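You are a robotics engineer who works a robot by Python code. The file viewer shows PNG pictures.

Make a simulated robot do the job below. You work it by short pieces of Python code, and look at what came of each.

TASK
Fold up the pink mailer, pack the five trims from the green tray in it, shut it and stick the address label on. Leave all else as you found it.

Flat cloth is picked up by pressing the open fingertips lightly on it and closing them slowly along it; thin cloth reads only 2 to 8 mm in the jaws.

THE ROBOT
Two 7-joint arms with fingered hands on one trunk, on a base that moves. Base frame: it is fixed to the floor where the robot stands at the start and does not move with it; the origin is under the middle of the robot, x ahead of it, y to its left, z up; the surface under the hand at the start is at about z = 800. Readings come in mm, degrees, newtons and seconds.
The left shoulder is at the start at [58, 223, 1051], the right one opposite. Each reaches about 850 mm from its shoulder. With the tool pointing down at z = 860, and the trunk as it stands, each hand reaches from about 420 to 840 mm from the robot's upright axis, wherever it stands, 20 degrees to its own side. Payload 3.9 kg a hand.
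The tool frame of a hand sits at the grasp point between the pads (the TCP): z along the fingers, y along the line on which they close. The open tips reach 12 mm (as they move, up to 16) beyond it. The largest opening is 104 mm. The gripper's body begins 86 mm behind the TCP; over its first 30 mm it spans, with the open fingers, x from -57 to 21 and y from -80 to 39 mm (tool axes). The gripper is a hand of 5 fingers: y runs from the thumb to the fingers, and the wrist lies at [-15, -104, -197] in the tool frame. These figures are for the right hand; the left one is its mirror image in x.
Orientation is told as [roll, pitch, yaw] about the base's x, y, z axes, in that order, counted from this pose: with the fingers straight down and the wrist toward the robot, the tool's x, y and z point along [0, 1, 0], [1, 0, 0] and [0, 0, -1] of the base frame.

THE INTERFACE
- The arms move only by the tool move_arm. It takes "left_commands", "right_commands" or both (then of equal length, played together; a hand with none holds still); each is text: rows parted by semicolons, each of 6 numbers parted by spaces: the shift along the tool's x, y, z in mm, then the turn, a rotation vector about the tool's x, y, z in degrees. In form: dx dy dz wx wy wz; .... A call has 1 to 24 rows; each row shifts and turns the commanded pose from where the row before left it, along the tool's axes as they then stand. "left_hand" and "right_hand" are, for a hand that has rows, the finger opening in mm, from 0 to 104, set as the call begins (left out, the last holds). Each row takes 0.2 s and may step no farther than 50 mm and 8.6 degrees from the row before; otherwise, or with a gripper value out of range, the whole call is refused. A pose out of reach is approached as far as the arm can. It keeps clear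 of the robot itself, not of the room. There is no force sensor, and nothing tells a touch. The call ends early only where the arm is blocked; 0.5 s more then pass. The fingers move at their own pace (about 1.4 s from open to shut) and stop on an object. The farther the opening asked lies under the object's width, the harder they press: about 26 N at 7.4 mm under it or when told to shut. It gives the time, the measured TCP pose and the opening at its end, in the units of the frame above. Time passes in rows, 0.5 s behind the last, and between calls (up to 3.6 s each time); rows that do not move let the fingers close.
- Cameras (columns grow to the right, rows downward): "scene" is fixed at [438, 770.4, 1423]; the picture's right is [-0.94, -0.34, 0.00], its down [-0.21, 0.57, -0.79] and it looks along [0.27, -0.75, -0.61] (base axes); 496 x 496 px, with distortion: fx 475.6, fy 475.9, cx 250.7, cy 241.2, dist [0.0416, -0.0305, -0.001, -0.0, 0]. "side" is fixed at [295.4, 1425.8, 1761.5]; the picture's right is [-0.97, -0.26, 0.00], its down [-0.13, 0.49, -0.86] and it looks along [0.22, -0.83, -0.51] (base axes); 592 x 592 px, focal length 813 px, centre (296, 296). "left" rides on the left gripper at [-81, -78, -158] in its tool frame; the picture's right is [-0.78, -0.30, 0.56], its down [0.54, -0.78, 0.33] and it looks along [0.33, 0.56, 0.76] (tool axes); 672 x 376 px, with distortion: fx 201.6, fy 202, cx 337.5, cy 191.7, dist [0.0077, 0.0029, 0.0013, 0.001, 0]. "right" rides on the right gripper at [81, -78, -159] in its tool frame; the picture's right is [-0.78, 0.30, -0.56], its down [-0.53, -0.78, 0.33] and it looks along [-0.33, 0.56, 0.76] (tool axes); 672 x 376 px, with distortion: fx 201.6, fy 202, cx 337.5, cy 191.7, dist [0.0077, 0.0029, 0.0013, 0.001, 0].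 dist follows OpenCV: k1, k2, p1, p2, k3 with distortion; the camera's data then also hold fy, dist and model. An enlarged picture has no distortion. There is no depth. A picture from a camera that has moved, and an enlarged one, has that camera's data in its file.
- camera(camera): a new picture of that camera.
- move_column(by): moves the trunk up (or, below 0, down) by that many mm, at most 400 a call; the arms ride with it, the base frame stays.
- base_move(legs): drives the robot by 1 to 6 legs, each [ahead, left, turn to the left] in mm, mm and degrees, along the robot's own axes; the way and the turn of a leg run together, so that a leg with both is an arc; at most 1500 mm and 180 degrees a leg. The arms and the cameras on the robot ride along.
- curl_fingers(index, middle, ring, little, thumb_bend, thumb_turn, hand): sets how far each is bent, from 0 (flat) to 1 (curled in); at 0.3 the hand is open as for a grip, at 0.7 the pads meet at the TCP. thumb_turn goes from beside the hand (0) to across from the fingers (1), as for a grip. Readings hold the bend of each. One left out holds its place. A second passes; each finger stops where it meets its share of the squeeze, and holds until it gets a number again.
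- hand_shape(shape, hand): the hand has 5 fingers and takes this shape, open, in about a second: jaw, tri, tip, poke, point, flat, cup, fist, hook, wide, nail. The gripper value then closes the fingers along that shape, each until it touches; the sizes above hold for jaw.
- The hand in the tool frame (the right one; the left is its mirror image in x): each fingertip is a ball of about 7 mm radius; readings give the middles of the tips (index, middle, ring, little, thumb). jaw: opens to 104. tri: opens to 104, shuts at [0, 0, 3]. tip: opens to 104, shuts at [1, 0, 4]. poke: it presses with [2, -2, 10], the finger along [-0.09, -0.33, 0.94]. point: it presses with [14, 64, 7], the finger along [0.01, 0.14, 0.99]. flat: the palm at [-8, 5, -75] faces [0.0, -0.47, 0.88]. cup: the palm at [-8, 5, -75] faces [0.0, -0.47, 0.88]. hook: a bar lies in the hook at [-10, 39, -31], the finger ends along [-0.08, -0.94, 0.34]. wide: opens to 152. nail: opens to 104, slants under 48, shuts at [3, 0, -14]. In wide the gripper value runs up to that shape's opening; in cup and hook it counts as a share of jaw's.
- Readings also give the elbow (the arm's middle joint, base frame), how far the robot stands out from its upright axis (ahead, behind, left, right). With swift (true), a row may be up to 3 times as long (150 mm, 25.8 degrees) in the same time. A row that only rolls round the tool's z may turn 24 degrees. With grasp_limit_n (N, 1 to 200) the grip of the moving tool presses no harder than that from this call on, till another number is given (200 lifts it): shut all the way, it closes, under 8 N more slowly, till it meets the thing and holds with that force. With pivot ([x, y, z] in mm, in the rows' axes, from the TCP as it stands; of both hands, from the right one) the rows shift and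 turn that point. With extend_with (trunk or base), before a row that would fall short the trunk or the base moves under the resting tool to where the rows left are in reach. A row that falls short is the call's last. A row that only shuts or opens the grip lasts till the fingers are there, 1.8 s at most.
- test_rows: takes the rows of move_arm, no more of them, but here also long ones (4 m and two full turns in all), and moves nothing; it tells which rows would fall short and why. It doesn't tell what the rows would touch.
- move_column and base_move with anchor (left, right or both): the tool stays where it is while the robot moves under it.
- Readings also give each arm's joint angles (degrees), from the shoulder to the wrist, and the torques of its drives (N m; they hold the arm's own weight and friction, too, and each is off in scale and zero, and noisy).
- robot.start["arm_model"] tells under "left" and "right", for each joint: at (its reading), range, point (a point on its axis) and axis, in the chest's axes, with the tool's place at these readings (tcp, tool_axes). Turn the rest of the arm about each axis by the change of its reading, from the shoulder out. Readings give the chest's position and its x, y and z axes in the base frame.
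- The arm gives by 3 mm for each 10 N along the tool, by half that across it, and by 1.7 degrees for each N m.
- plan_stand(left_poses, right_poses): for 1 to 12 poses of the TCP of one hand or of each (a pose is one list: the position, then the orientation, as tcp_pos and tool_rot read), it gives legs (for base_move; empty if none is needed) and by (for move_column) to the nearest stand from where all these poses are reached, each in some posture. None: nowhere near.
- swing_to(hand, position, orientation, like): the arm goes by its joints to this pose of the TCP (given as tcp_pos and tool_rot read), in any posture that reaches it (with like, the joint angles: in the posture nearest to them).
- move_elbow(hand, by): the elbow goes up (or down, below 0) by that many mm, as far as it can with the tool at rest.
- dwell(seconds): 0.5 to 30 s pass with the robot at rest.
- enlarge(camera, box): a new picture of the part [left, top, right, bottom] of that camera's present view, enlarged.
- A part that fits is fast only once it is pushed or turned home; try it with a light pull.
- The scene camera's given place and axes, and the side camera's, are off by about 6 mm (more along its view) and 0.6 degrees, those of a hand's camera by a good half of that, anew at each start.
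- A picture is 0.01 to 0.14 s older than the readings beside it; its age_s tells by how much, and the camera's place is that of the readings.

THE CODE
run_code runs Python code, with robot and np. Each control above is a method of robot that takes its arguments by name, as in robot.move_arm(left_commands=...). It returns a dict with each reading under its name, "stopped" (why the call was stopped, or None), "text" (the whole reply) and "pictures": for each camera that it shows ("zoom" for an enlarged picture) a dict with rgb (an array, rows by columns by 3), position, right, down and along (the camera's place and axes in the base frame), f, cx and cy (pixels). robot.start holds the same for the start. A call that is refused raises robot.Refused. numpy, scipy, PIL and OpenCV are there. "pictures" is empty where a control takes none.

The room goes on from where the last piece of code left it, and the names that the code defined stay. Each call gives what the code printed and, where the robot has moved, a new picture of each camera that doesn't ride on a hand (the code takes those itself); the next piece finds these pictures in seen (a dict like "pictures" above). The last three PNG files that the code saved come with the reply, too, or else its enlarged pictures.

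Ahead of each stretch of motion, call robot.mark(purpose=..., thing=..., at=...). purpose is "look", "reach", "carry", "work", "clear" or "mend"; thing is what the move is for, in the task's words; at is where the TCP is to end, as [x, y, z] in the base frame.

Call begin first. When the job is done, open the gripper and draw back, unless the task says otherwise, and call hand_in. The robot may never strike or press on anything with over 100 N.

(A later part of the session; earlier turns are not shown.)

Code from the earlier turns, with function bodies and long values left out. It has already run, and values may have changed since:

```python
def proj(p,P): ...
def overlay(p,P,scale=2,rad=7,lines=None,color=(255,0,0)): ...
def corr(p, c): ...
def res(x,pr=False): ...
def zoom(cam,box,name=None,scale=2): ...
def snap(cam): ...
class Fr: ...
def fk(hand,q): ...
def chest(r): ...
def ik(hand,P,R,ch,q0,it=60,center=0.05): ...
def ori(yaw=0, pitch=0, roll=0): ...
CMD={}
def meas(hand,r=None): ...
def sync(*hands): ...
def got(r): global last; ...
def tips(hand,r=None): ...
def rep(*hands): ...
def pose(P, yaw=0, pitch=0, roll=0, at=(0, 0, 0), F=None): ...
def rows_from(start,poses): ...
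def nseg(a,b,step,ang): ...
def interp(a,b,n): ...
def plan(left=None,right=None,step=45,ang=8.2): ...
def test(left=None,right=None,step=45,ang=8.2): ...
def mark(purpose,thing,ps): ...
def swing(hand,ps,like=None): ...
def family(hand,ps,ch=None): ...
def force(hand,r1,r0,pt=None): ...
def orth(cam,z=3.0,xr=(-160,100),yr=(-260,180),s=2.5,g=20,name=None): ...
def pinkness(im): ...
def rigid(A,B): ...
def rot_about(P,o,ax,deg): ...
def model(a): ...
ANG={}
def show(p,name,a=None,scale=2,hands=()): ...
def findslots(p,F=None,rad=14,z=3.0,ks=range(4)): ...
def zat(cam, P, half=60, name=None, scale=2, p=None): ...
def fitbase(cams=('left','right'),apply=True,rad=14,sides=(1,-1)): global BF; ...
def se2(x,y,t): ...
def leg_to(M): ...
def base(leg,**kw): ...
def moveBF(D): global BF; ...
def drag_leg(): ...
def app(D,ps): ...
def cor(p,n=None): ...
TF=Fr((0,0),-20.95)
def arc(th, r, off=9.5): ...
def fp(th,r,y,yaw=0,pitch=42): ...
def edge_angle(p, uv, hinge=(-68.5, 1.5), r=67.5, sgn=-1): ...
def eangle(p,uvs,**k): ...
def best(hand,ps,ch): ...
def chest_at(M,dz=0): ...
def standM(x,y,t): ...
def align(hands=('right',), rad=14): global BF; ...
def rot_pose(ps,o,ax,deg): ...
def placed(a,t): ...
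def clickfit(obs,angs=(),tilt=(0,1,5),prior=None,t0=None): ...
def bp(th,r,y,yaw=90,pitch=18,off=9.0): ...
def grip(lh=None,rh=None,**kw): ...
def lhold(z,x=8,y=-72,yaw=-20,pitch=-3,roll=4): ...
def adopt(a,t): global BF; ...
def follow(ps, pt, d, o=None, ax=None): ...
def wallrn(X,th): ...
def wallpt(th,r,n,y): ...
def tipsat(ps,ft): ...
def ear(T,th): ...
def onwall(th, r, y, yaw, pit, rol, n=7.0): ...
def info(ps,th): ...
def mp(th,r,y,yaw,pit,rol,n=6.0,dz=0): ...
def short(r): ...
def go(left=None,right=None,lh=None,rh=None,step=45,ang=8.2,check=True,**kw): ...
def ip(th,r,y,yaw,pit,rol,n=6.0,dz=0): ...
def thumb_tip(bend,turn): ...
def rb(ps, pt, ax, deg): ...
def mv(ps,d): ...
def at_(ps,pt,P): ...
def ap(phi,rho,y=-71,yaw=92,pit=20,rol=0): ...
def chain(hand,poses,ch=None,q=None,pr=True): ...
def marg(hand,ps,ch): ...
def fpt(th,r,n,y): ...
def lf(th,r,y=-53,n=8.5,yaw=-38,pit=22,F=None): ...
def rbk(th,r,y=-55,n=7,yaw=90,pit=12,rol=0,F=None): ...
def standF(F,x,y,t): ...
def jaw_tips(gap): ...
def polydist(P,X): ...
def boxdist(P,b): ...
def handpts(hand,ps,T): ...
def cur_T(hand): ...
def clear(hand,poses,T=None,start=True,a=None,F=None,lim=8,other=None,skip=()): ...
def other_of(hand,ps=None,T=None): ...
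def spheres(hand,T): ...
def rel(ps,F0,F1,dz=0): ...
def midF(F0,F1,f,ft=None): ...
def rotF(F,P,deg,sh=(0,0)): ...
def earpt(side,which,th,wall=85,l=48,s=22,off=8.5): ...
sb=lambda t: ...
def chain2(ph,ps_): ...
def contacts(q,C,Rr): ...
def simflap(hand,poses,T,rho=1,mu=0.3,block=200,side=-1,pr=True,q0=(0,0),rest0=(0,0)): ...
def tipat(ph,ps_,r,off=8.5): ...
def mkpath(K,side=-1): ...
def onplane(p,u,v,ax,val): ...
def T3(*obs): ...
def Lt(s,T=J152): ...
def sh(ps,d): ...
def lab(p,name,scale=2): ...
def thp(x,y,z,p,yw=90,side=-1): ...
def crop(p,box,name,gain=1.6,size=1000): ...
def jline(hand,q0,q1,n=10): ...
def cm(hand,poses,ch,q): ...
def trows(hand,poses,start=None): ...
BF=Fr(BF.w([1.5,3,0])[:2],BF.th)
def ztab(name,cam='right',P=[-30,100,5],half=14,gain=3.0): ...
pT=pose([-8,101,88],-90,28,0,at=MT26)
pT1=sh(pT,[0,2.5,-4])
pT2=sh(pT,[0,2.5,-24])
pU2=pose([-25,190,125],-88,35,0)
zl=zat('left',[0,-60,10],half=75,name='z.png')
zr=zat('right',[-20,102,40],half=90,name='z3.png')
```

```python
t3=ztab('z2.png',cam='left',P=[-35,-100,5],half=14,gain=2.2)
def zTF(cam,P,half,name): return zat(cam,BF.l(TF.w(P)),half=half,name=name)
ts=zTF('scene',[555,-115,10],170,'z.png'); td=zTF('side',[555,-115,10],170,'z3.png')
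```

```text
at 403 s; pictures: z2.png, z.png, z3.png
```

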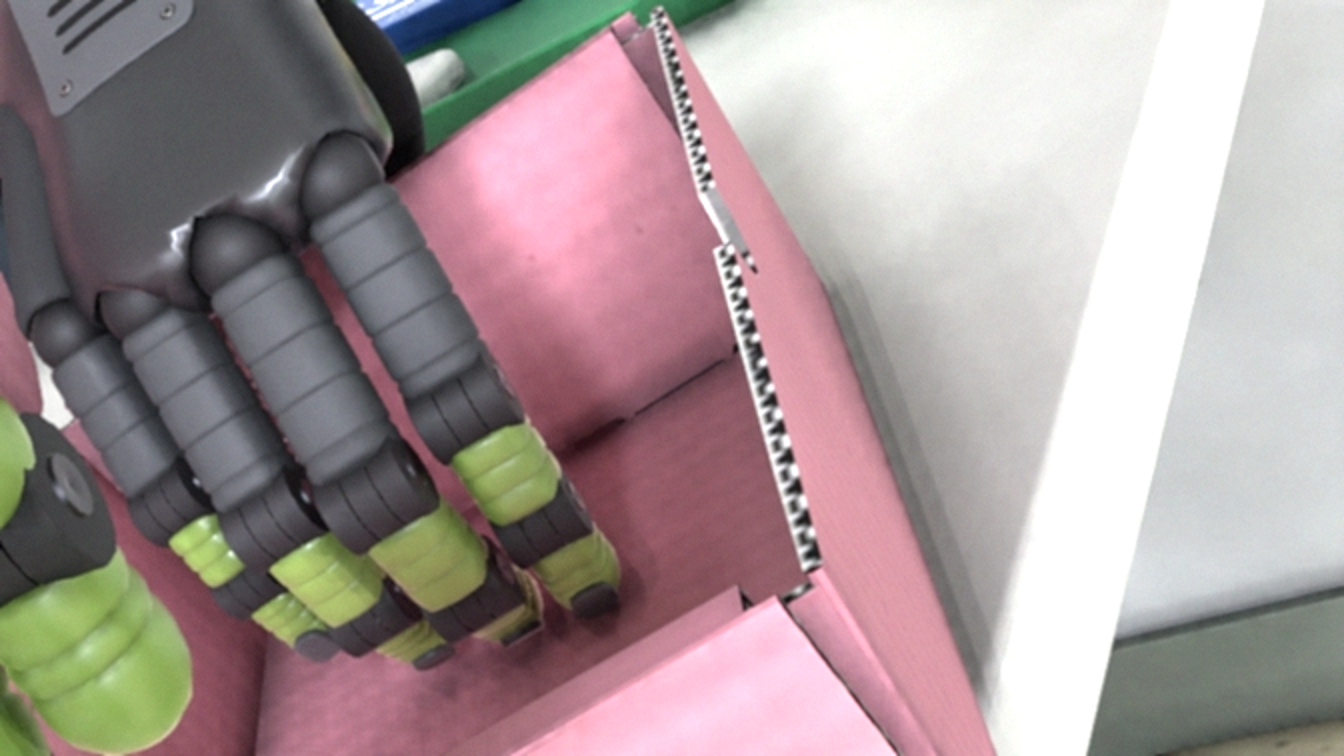

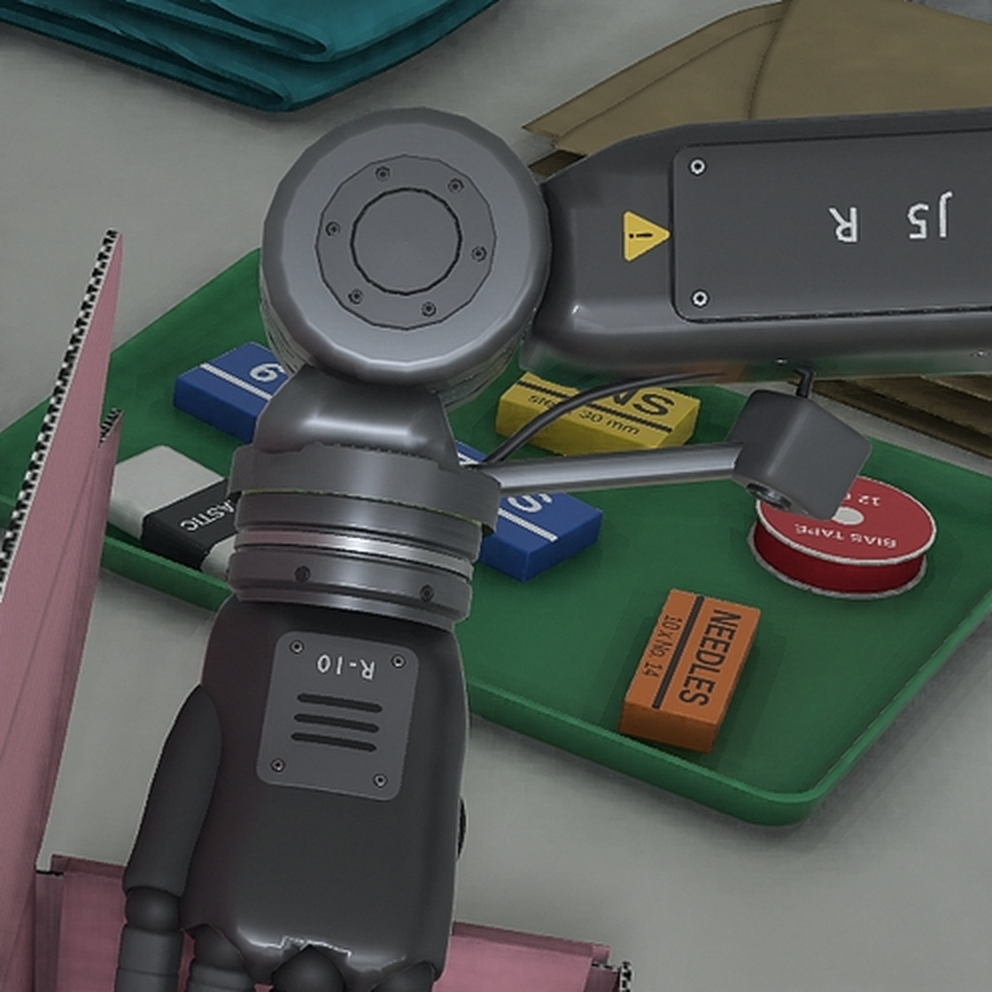

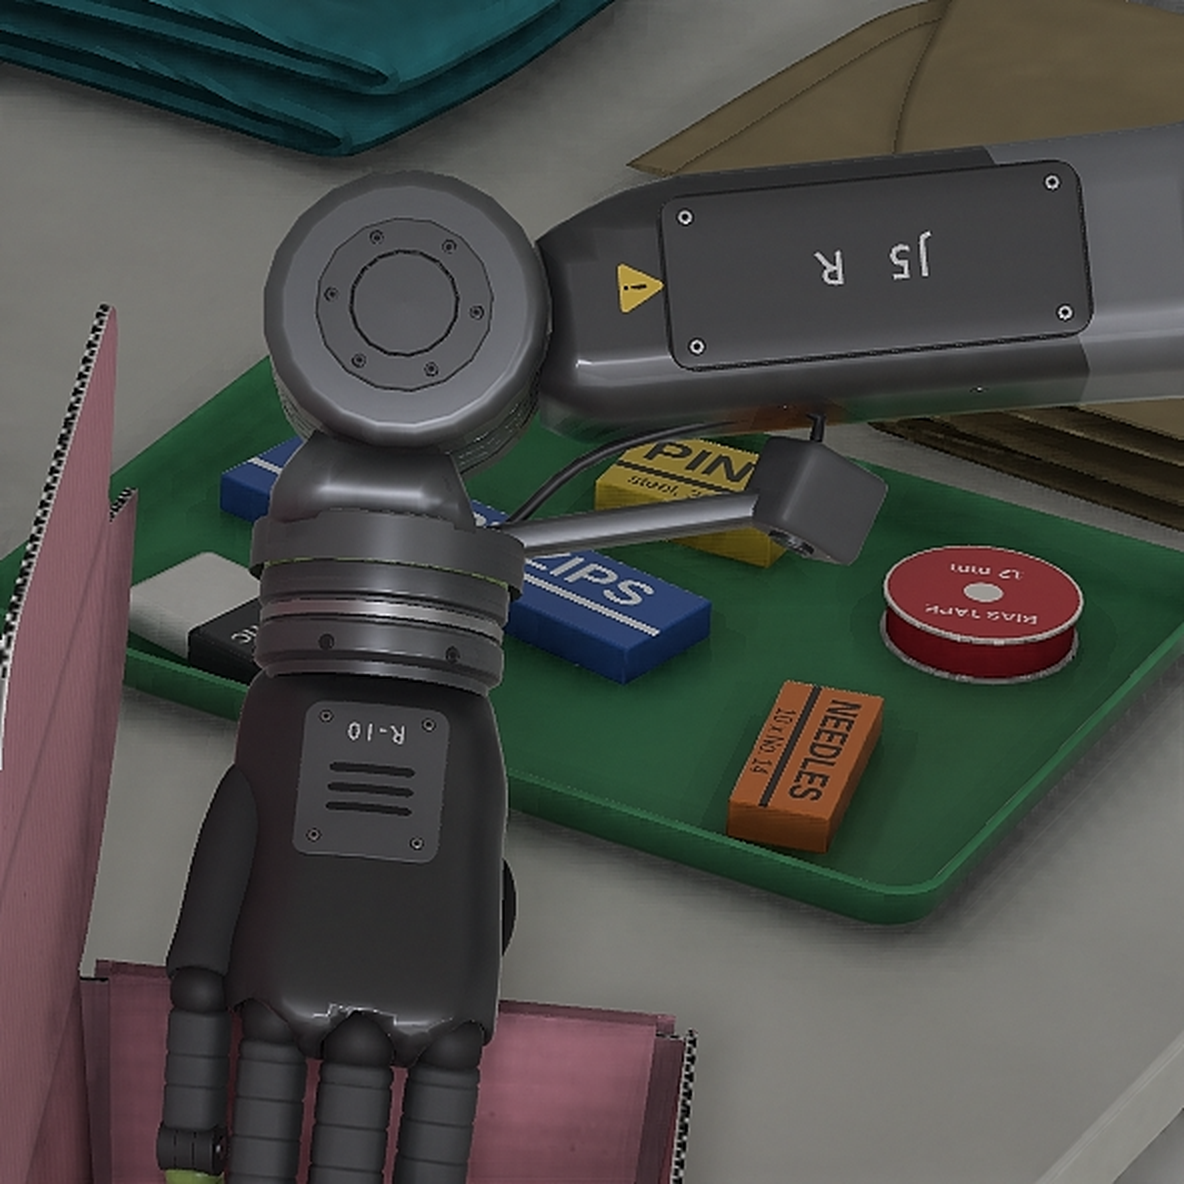

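```python
BF3=Fr(TF.w([465,168,0])[:2],TF.th)
pa=pose([-4,-88,21],91,0,0); pb=pose([-4,-103,21],91,0,0)
path=[rel(pb,BF,midF(BF,BF3,f)) for f in (.33,.66,1)]
chain('right',[pa,pb]+path)
mark('reach','pink mailer: right wall',pb)
go(right=[sh(CMD['right'],[0,0,16]),pa],step=9)
go(right=[pb,pb,pb],rh=0,grasp_limit_n=18,step=6)
rep('right')
```

```text
r tcp [ -4. -88.  21.] wrist [  13. -192.  218.] elb [-287. -206.  260.] [ 84.  31. -86.  51. -59.  81.  90.] e 0.0 mg 34
r tcp [  -4. -103.   21.] wrist [  13. -207.  218.] elb [-287. -207.  261.] [ 84.  31. -86.  48. -59.  82.  87.] e 0.0 mg 33
r tcp [ -16. -146.   21.] wrist [ -15. -251.  218.] elb [-314. -234.  261.] [ 83.  38. -85.  52. -59.  79.  91.] e 0.0 mg 36
r tcp [ -28. -187.   21.] wrist [ -42. -292.  218.] elb [-339. -254.  261.] [ 82.  44. -83.  53. -59.  77.  95.] e 0.0 mg 38
r tcp [ -40. -228.   21.] wrist [ -68. -329.  218.] elb [-362. -269.  261.] [ 81.  48. -82.  54. -59.  74.  98.] e 0.0 mg 41
right t 405.9 box [  -3.9 -103.7   21.7] ypr [90.7 -0.1 -0.2] err [ 0.1 -0.7  0.7] 0.3 gap 19.1 bend [0.64, 0.63, 0.65, 0.64, 0.61, 1.0]
   tips [ -9.7 -89.8  17.7] [  7.2 -88.4  17.6] [ 23.7 -89.2  20.9] [ 39.4 -85.1  33.6] [  -3.8 -123.9   19.1] 
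   q [ 83.8  32.8 -85.1  51.1 -59.5  81.5  89.1] elb [-291.8 -215.6  261.2]
at 406 s; pictures: scene, side
```

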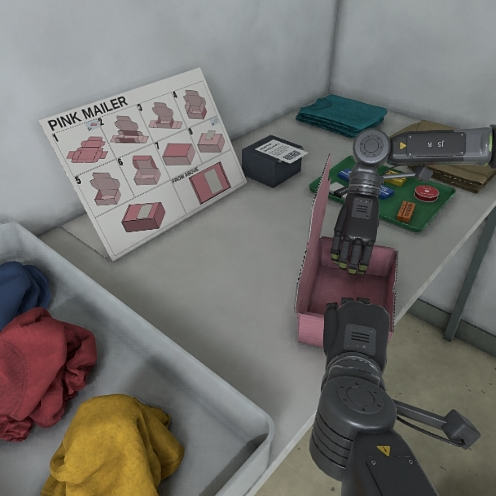

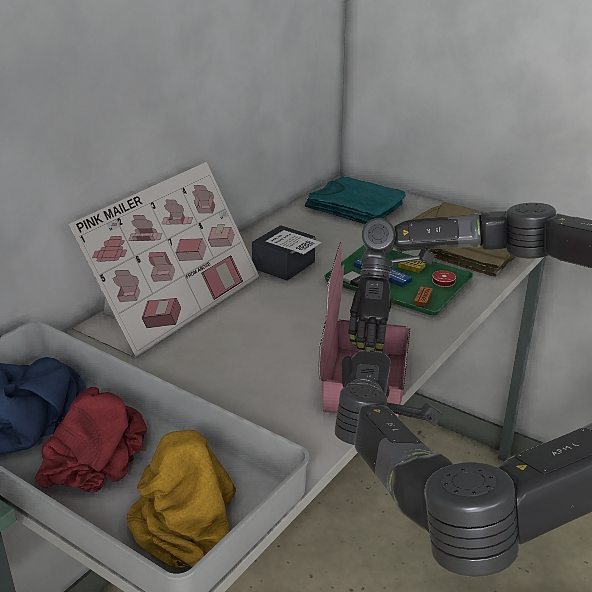

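```python
mark('carry','pink mailer: slide it beside the tray',path[-1])
go(right=[pb]+path,step=16,ang=4)
BF=BF3
rep('right')
zs=zat('scene',[0,0,60],half=160,name='z.png')
zd=zat('side',[0,0,60],half=160,name='z2.png')
zl=zat('left',[0,0,40],half=130,name='z3.png')
```

```text
right t 408.8 box [  -4.3 -103.9   21.8] ypr [90.8  0.2 -0.1] err [-0.3 -0.9  0.8] 0.3 gap 0.3 bend [0.67, 0.71, 0.71, 0.72, 0.67, 1.0]
   tips [ -9.2 -97.5  16.9] [  6.2 -97.2  19.6] [ 22.5 -98.6  22.1] [  36.9 -102.1   33.7] [  -5.4 -116.5   18.7] 
   q [ 81.4  49.7 -83.   56.3 -58.4  73.2  99. ] elb [-281.7 -282.   264.7]
at 409 s; pictures: scene, side, z.png, z2.png, z3.png
```

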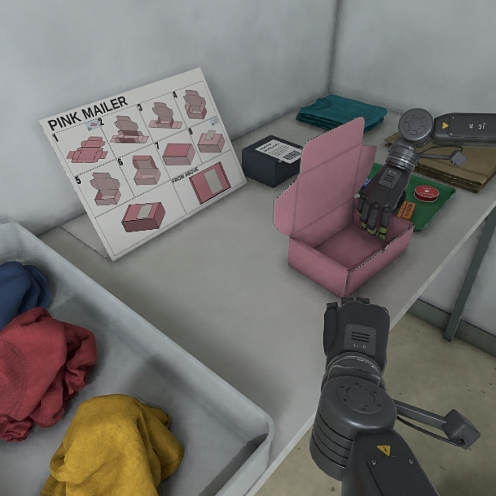

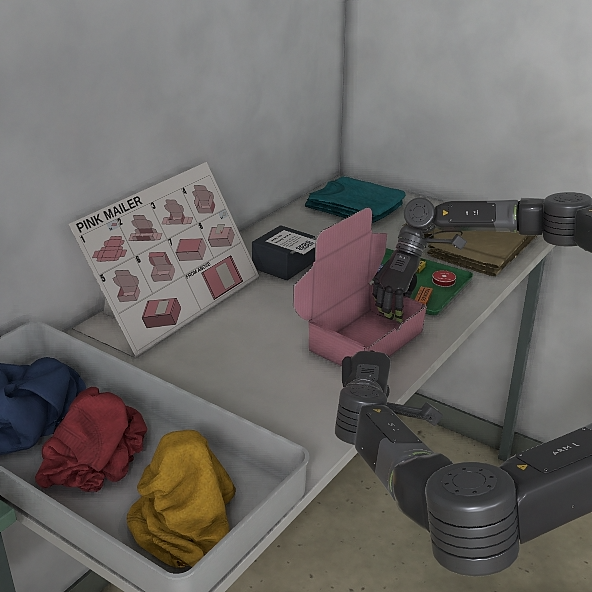

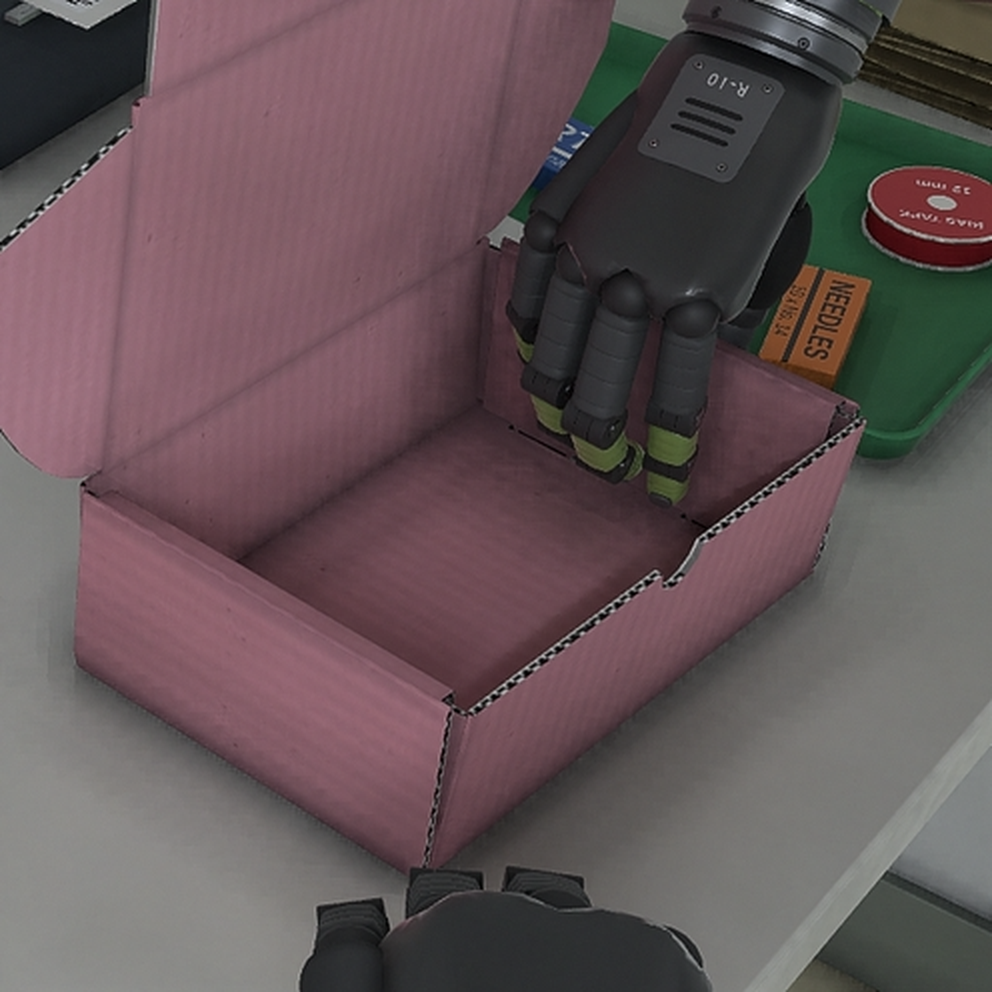

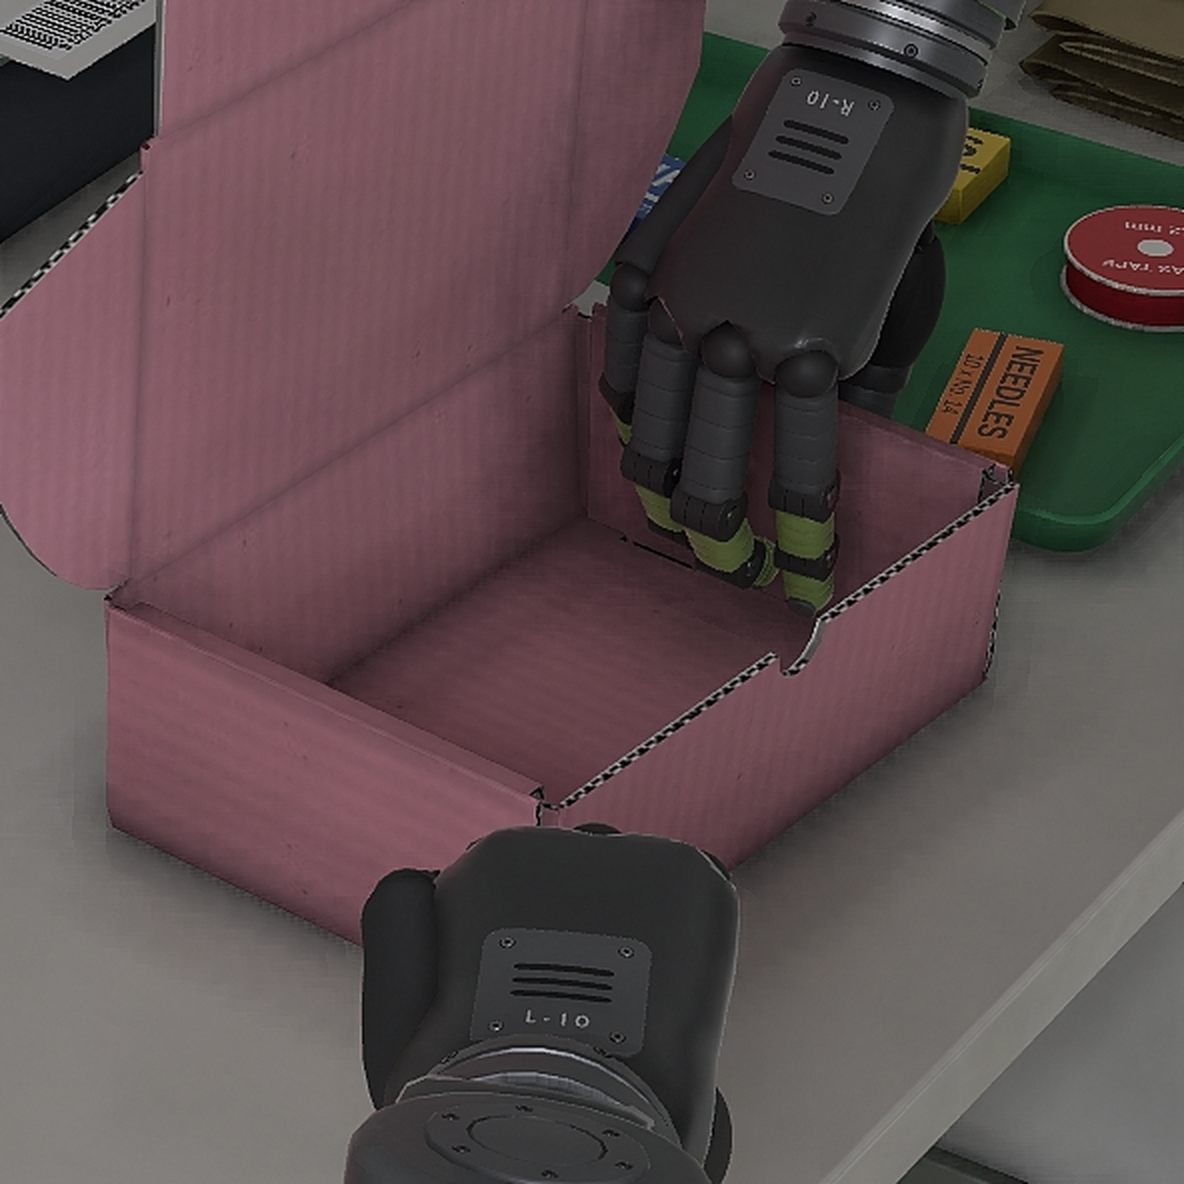

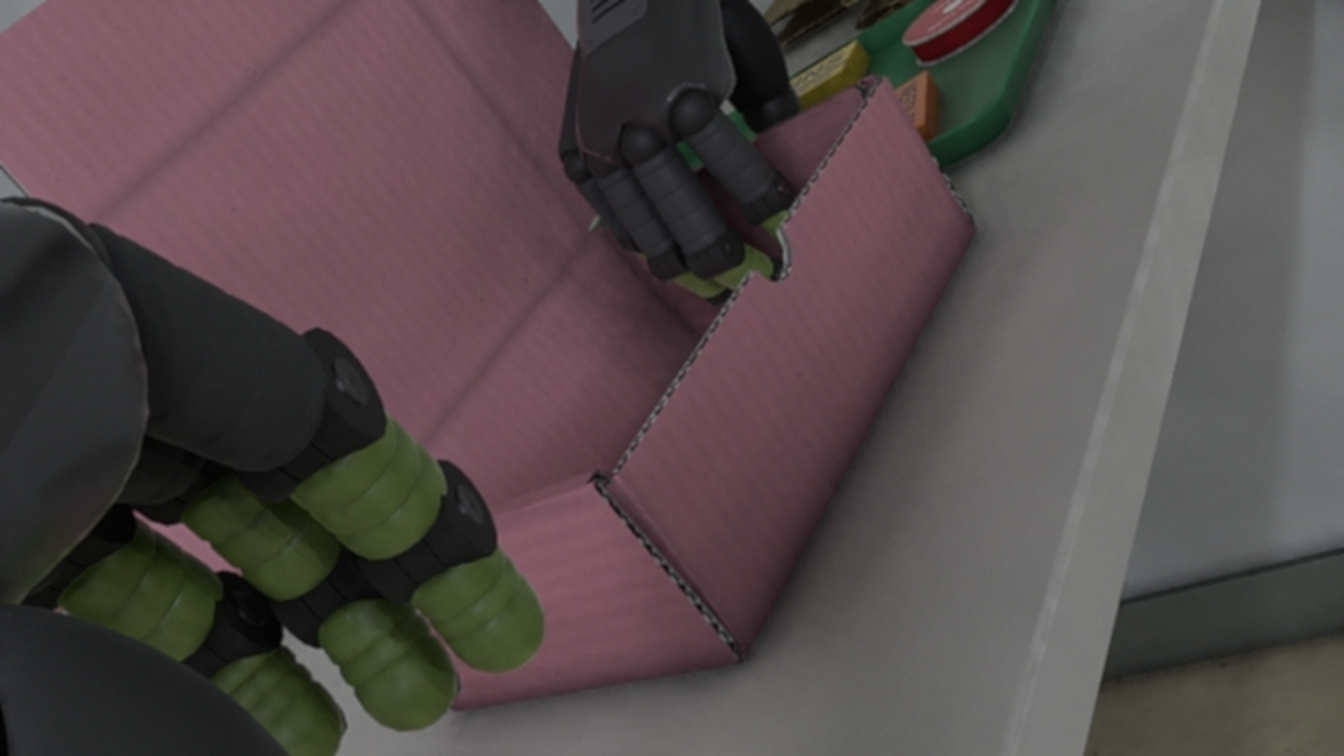

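```python
t3=ztab('z2.png',cam='scene',P=[10,-100,10],half=30,gain=1.8)
zr=zat('right',[-55,-104,72],half=30,name='z3.png')
obs=[(zs,83,487,'B',2),(zs,78,664,'oL',3),(zs,465,713,'F',5),(zs,863,423,'F',1),(zs,484,241,'B',1),(zs,815,570,'oR',0),(zs,445,702,'oL',1),
     (zd,107,598,'B',2),(zd,112,826,'oL',3),(zd,1017,487,'F',1),(zd,566,310,'B',1),(zd,987,677,'oR',0),(zd,538,798,'oL',1),(zd,556,807,'F',5),(zs,138,101,'lid',2),(zd,146,147,'lid',2)]
a,t=clickfit(obs,angs=('F','B','lid'),tilt=(0,1,2,3,4,5))
a,t=clickfit(obs,angs=('F','B','lid'),tilt=(0,1,2,5))
```

```text
pose [13.7 -7.6 -1.2  0.   0.6 -5.7] {'F': 83.9, 'B': 84.8, 'lid': 8.0} resid [1.4 1.5 1.8 1.1 0.4 1.1 1.4 0.7 1.3 1.1 1.5 1.1 0.4 1.3 1.7 1.7]
pose [13.9 -7.6 -1.1  0.   0.  -5.6] {'F': 84.5, 'B': 84.7, 'lid': 7.5} resid [1.7 2.  1.5 0.7 0.6 1.5 2.2 0.3 1.8 1.3 1.5 1.6 1.  1.1 1.2 1.2]
at 409 s; pictures: z2.png, z3.png
```

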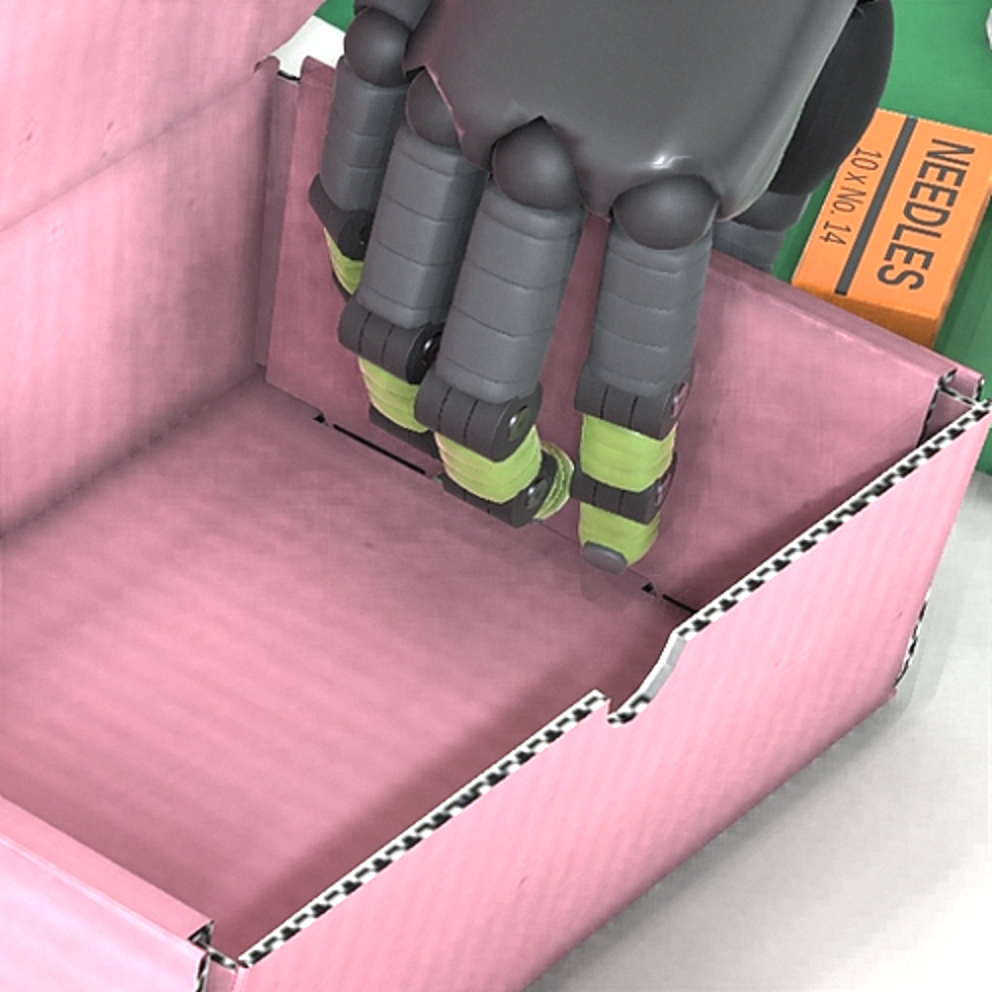

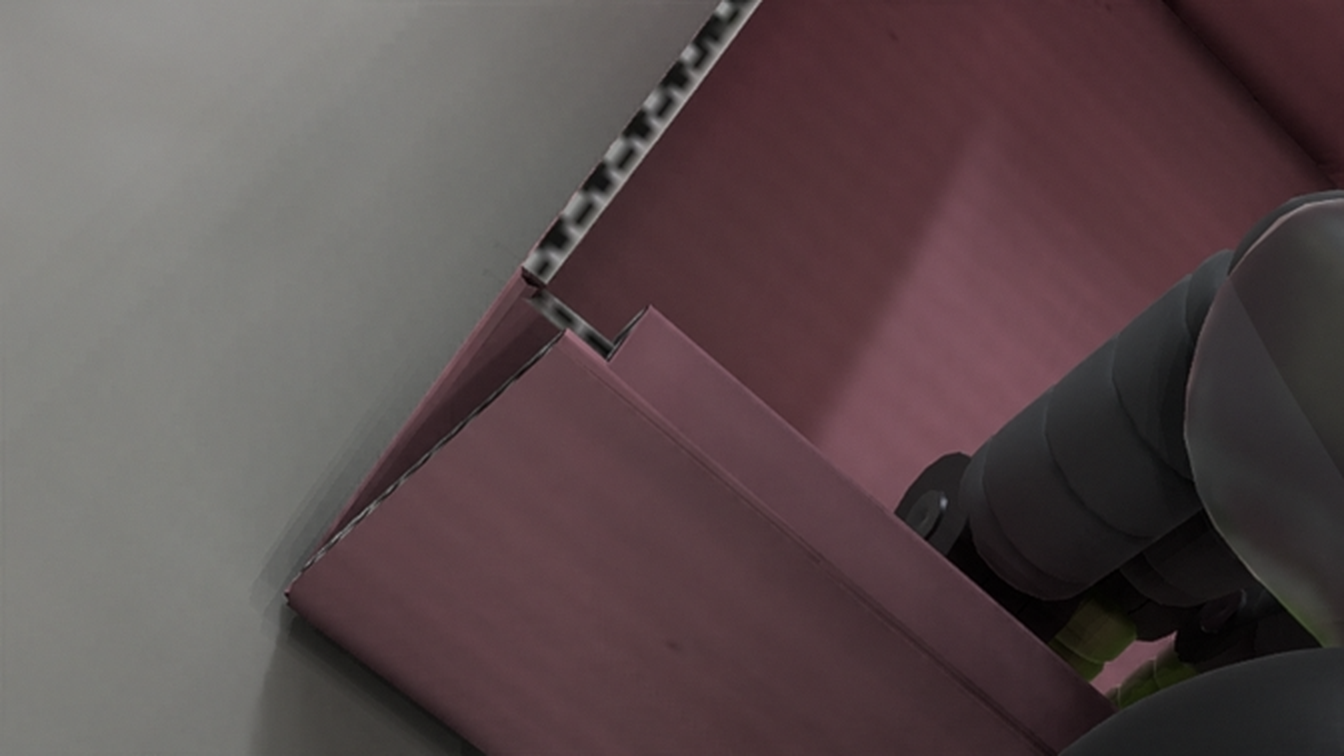

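```python
adopt(a,t); sync('right'); rep('right')
c=CMD['right']
mark('work','pink mailer: press the right inner wall home again',sh(c,[0,0,-6]))
go(right=[sh(c,[0,0,-6])],grasp_limit_n=7,step=3)
go(right=[sh(c,[0,0,-3]),sh(c,[0,0,-1]),sh(c,[0,0,0])],rh=26,grasp_limit_n=200)
rep('right')
t3=ztab('z2.png',cam='scene',P=[10,-100,10],half=30,gain=1.8)
zr=zat('right',[-55,-104,72],half=30,name='z3.png')
```

```text
BF [504.6 -21.5 799. ] -26.5 TF [478.9 160.4   0. ]
right t 408.8 box [ -8.7 -97.6  21.8] ypr [96.4  0.2 -0.1] err [0. 0. 0.] 0.0 gap 0.3 bend [0.67, 0.71, 0.71, 0.72, 0.67, 1.0]
   tips [-14.3 -91.7  16.9] [  1.  -89.8  19.6] [ 17.3 -89.7  22.1] [ 32.  -91.7  33.7] [  -8.6 -110.2   18.7] 
   q [ 81.4  49.7 -83.   56.3 -58.4  73.2  99. ] elb [-267.6 -301.8  264.7]
right t 411.4 box [-10.1 -96.2  21.6] ypr [96.3  0.2  0. ] err [-1.3  1.3 -0.2] 0.1 gap 25.8 bend [0.6, 0.6, 0.6, 0.6, 0.6, 1.0]
   tips [-18.  -76.8  17.7] [ -2.6 -76.1  17.5] [ 15.1 -72.3  21.9] [ 29.3 -70.1  33.9] [  -8.1 -117.2   18.5] 
   q [ 81.4  49.7 -82.9  56.4 -58.5  73.2  99.2] elb [-263.5 -303.9  265.5]
at 411 s; pictures: scene, side, z2.png, z3.png
```

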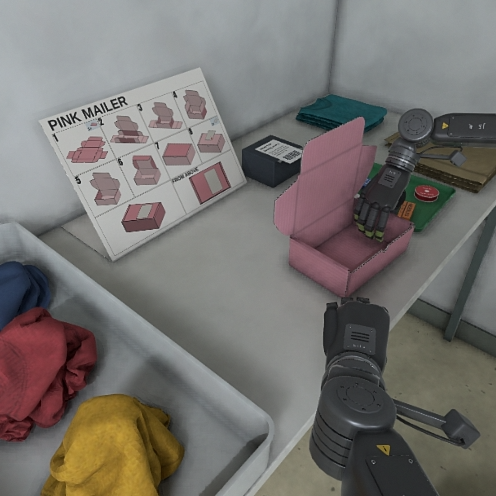

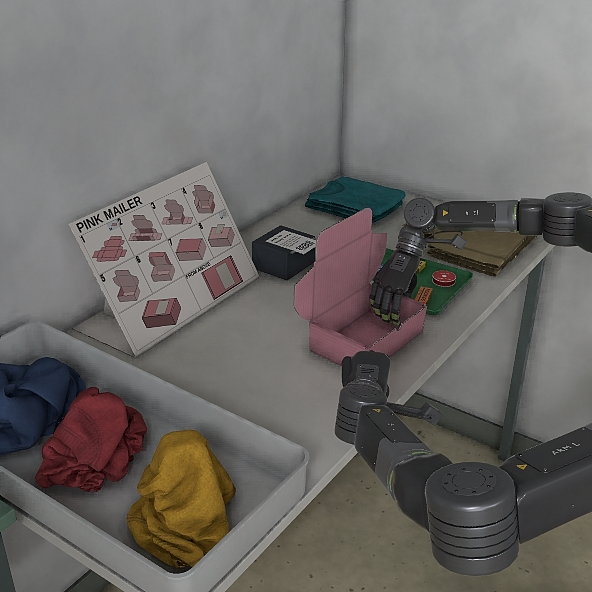

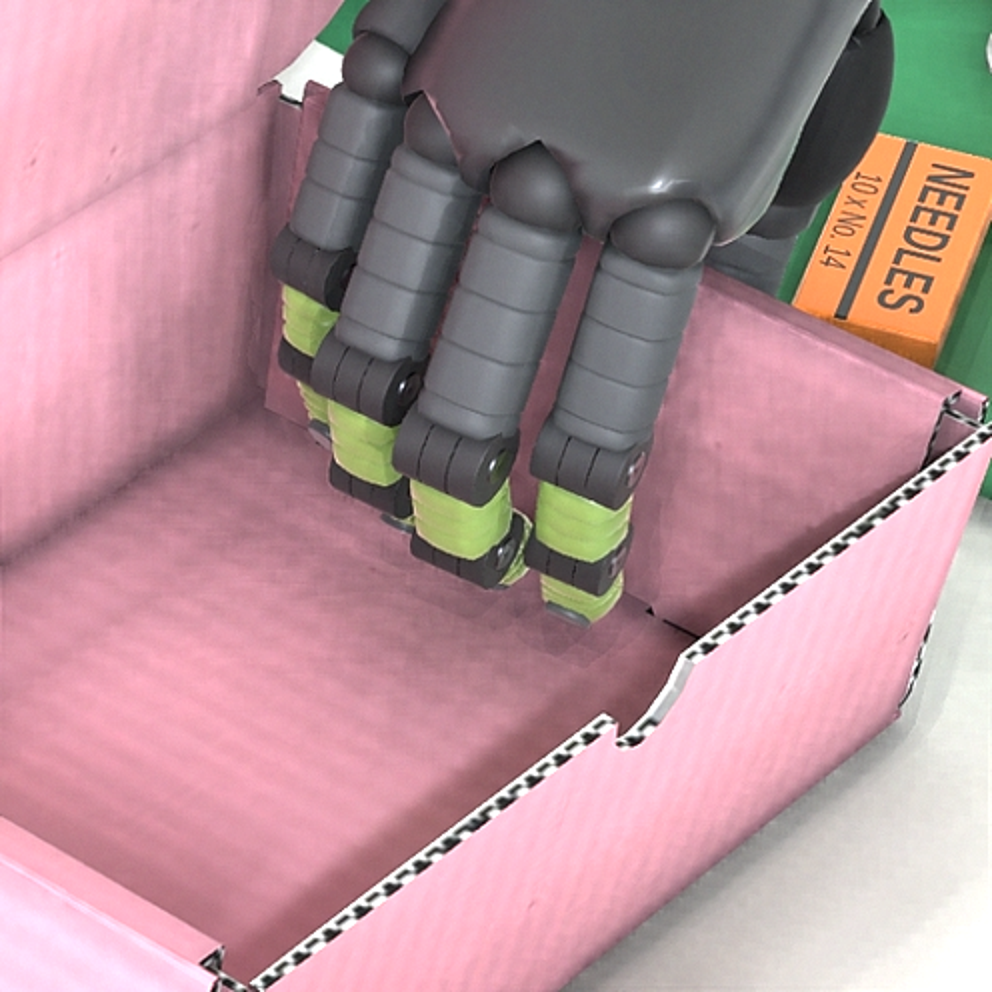

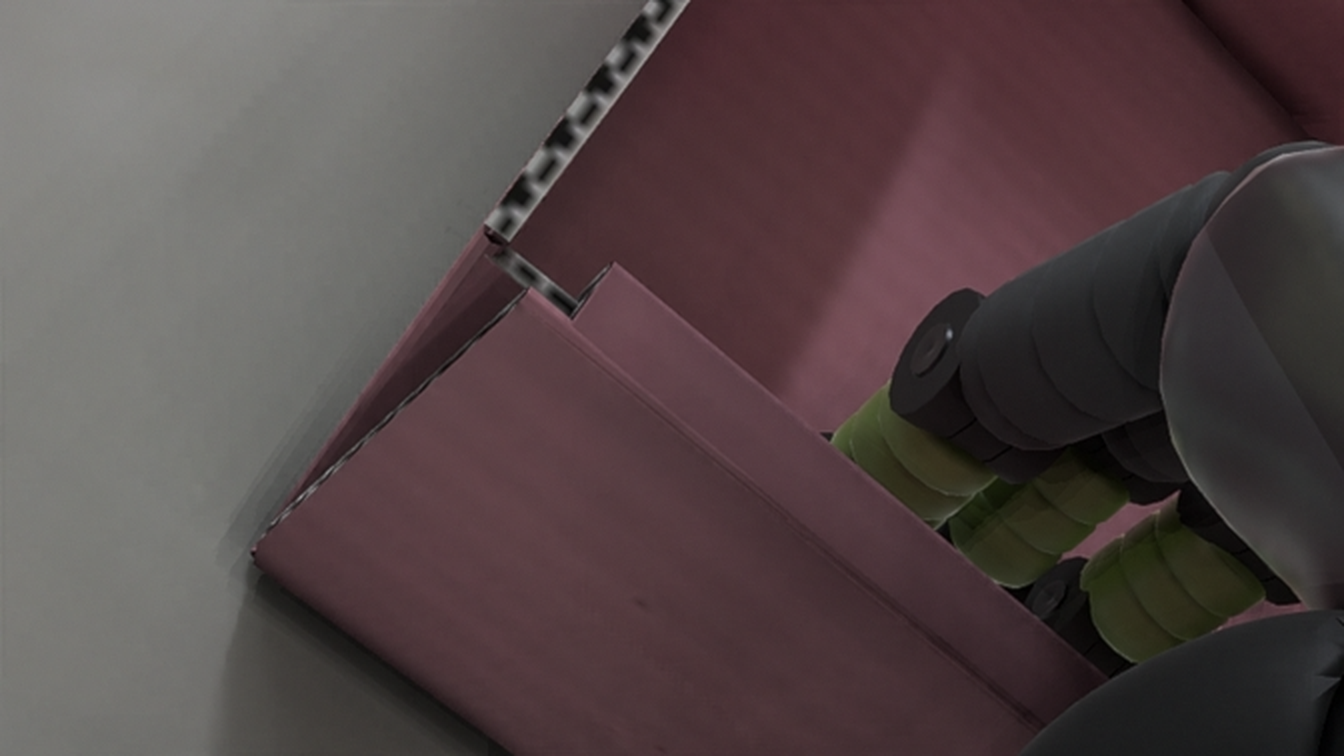

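```python
MR26=(jaw_tips(26)[0]+jaw_tips(26)[1])/2
pU=pose([-10,-99,89],92,0,0)
pT=pose([-8,-100,86],90,28,0,at=MR26)
pT0=pose([-8,-94,94],90,18,0,at=MR26)
clear('right',[pU,pT0,pT],T=26,lim=14)
chain('right',[pU,pT0,pT])
mark('reach','pink mailer: top of the right wall',pT)
go(right=[pU,pT0,pT],step=25)
rep('right')
zr=zat('right',[-25,-102,76],half=40,name='z.png')
zs=zat('scene',[-15,-102,76],half=40,name='z3.png')
```

```text
r 0 [-10. -99.  89.] {'eFR': (6, 'thumb'), 'eBR': (10, 'thumb'), 'oR': (2, 'thumb'), 'iR': (9, 'thumb')}
  r 1 [ -10. -115.   92.] {'oR': (12, 'thumb')}
  r 2 [ -11. -120.   80.] {'iR': (8, 'index'), 'oR': (10, 'middle')}
r tcp [-10. -99.  89.] wrist [   9. -202.  286.] elb [-272. -318.  292.] [ 88.  53. -83.  62. -60.  75. 109.] e 0.0 mg 40
r tcp [ -10. -115.   92.] wrist [   5. -275.  247.] elb [-291. -341.  268.] [ 80.  58. -76.  57. -43.  75.  97.] e 0.0 mg 40
r tcp [ -11. -120.   80.] wrist [   4. -304.  205.] elb [-293. -339.  249.] [ 74.  57. -72.  51. -33.  77.  87.] e 0.0 mg 38
right t 413.4 box [ -10.1 -120.2   79.6] ypr [90.1 28.  -0.3] err [ 0.4  0.  -0.5] 0.3 gap 25.8 bend [0.6, 0.6, 0.6, 0.6, 0.6, 1.0]
   tips [ -15.8 -100.5   85.5] [  -0.4 -101.2   85. ] [  17.6 -101.7   89.8] [  31.8 -106.7  100.8] [ -10.3 -137.4   67. ] 
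   q [ 72.9  57.  -71.3  51.8 -33.1  77.   87.2] elb [-294.6 -341.7  250. ]
at 413 s; pictures: scene, side, z.png, z3.png
```

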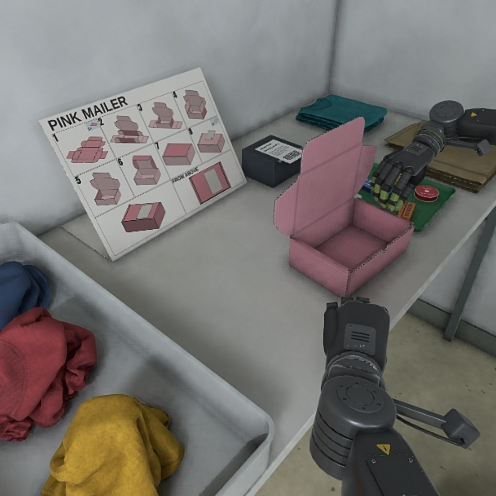

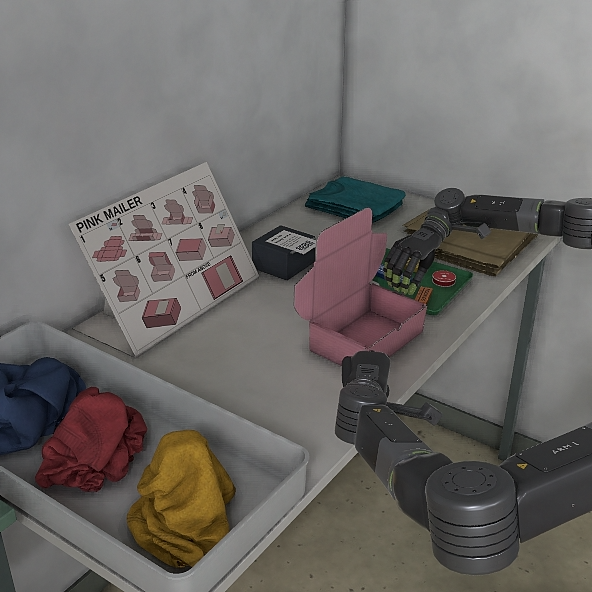

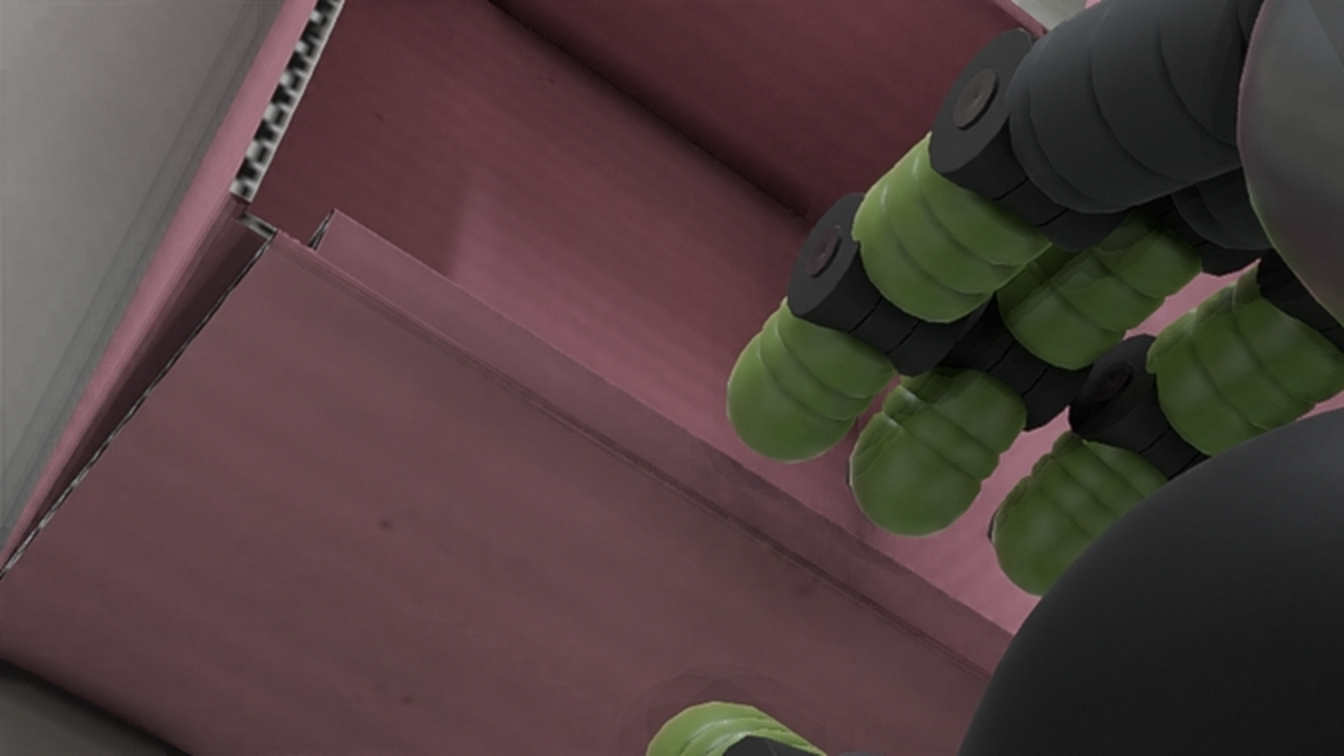

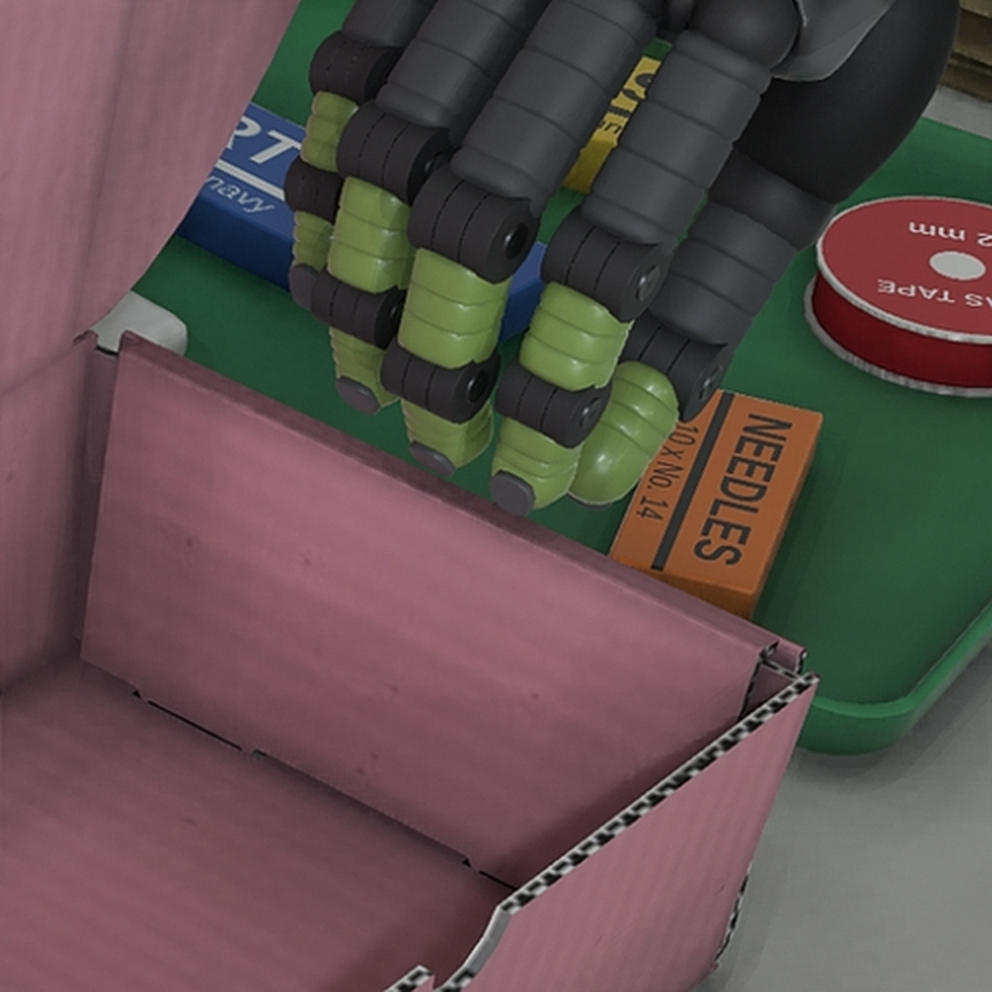

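```python
print('index',T3((zr,790,400),(zs,533,468)),'middle',T3((zr,912,475),(zs,450,430)))
print('S2',T3((zr,333,210),(zs,762,650)),'outer',T3((zr,275,232),(zs,806,652)))
print(onplane(zr,333,210,2,72),onplane(zr,1010,633,2,72),onplane(zr,760,475,2,72))
```

```text
index (array([ -16.7, -104.9,   83.2]), [0.8, 0.8]) middle (array([  -0. , -104.5,   83.4]), [0.8, 0.8])
S2 (array([ -65.9, -102.2,   71.1]), [1.0, 1.0]) outer (array([ -70.2, -109. ,   69.8]), [1.2, 1.2])
[ -65.1 -102.8   72. ] [  26.3 -102.    72. ] [ -10.8 -102.    72. ]
at 413 s; pictures: none, as the robot has not moved
```

```python
pT1=sh(pT,[0,2.5,-3]); pT2=sh(pT,[0,2.5,-24])
mark('work','pink mailer: press the right wall top down',pT2)
go(right=[pT1,pT2],step=4)
rep('right')
zr=zat('right',[-25,-102,76],half=40,name='z.png')
zs=zat('scene',[-5,-102,40],half=40,name='z3.png')
```

```text
right t 415.2 box [ -10.5 -117.3   55.7] ypr [89.9 27.9  0. ] err [-0.   0.4 -0.4] 0.1 gap 25.1 bend [0.6, 0.6, 0.6, 0.6, 0.6, 1.0]
   tips [-16.2 -97.5  61.6] [  0.7 -97.6  61.8] [ 17.2 -98.8  65.7] [  32.3 -102.8   76.8] [ -10.9 -134.5   43.2] 
   q [ 70.7  55.3 -71.3  49.5 -32.9  76.6  84.8] elb [-292.9 -335.3  240.4]
at 415 s; pictures: scene, side, z.png, z3.png
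```

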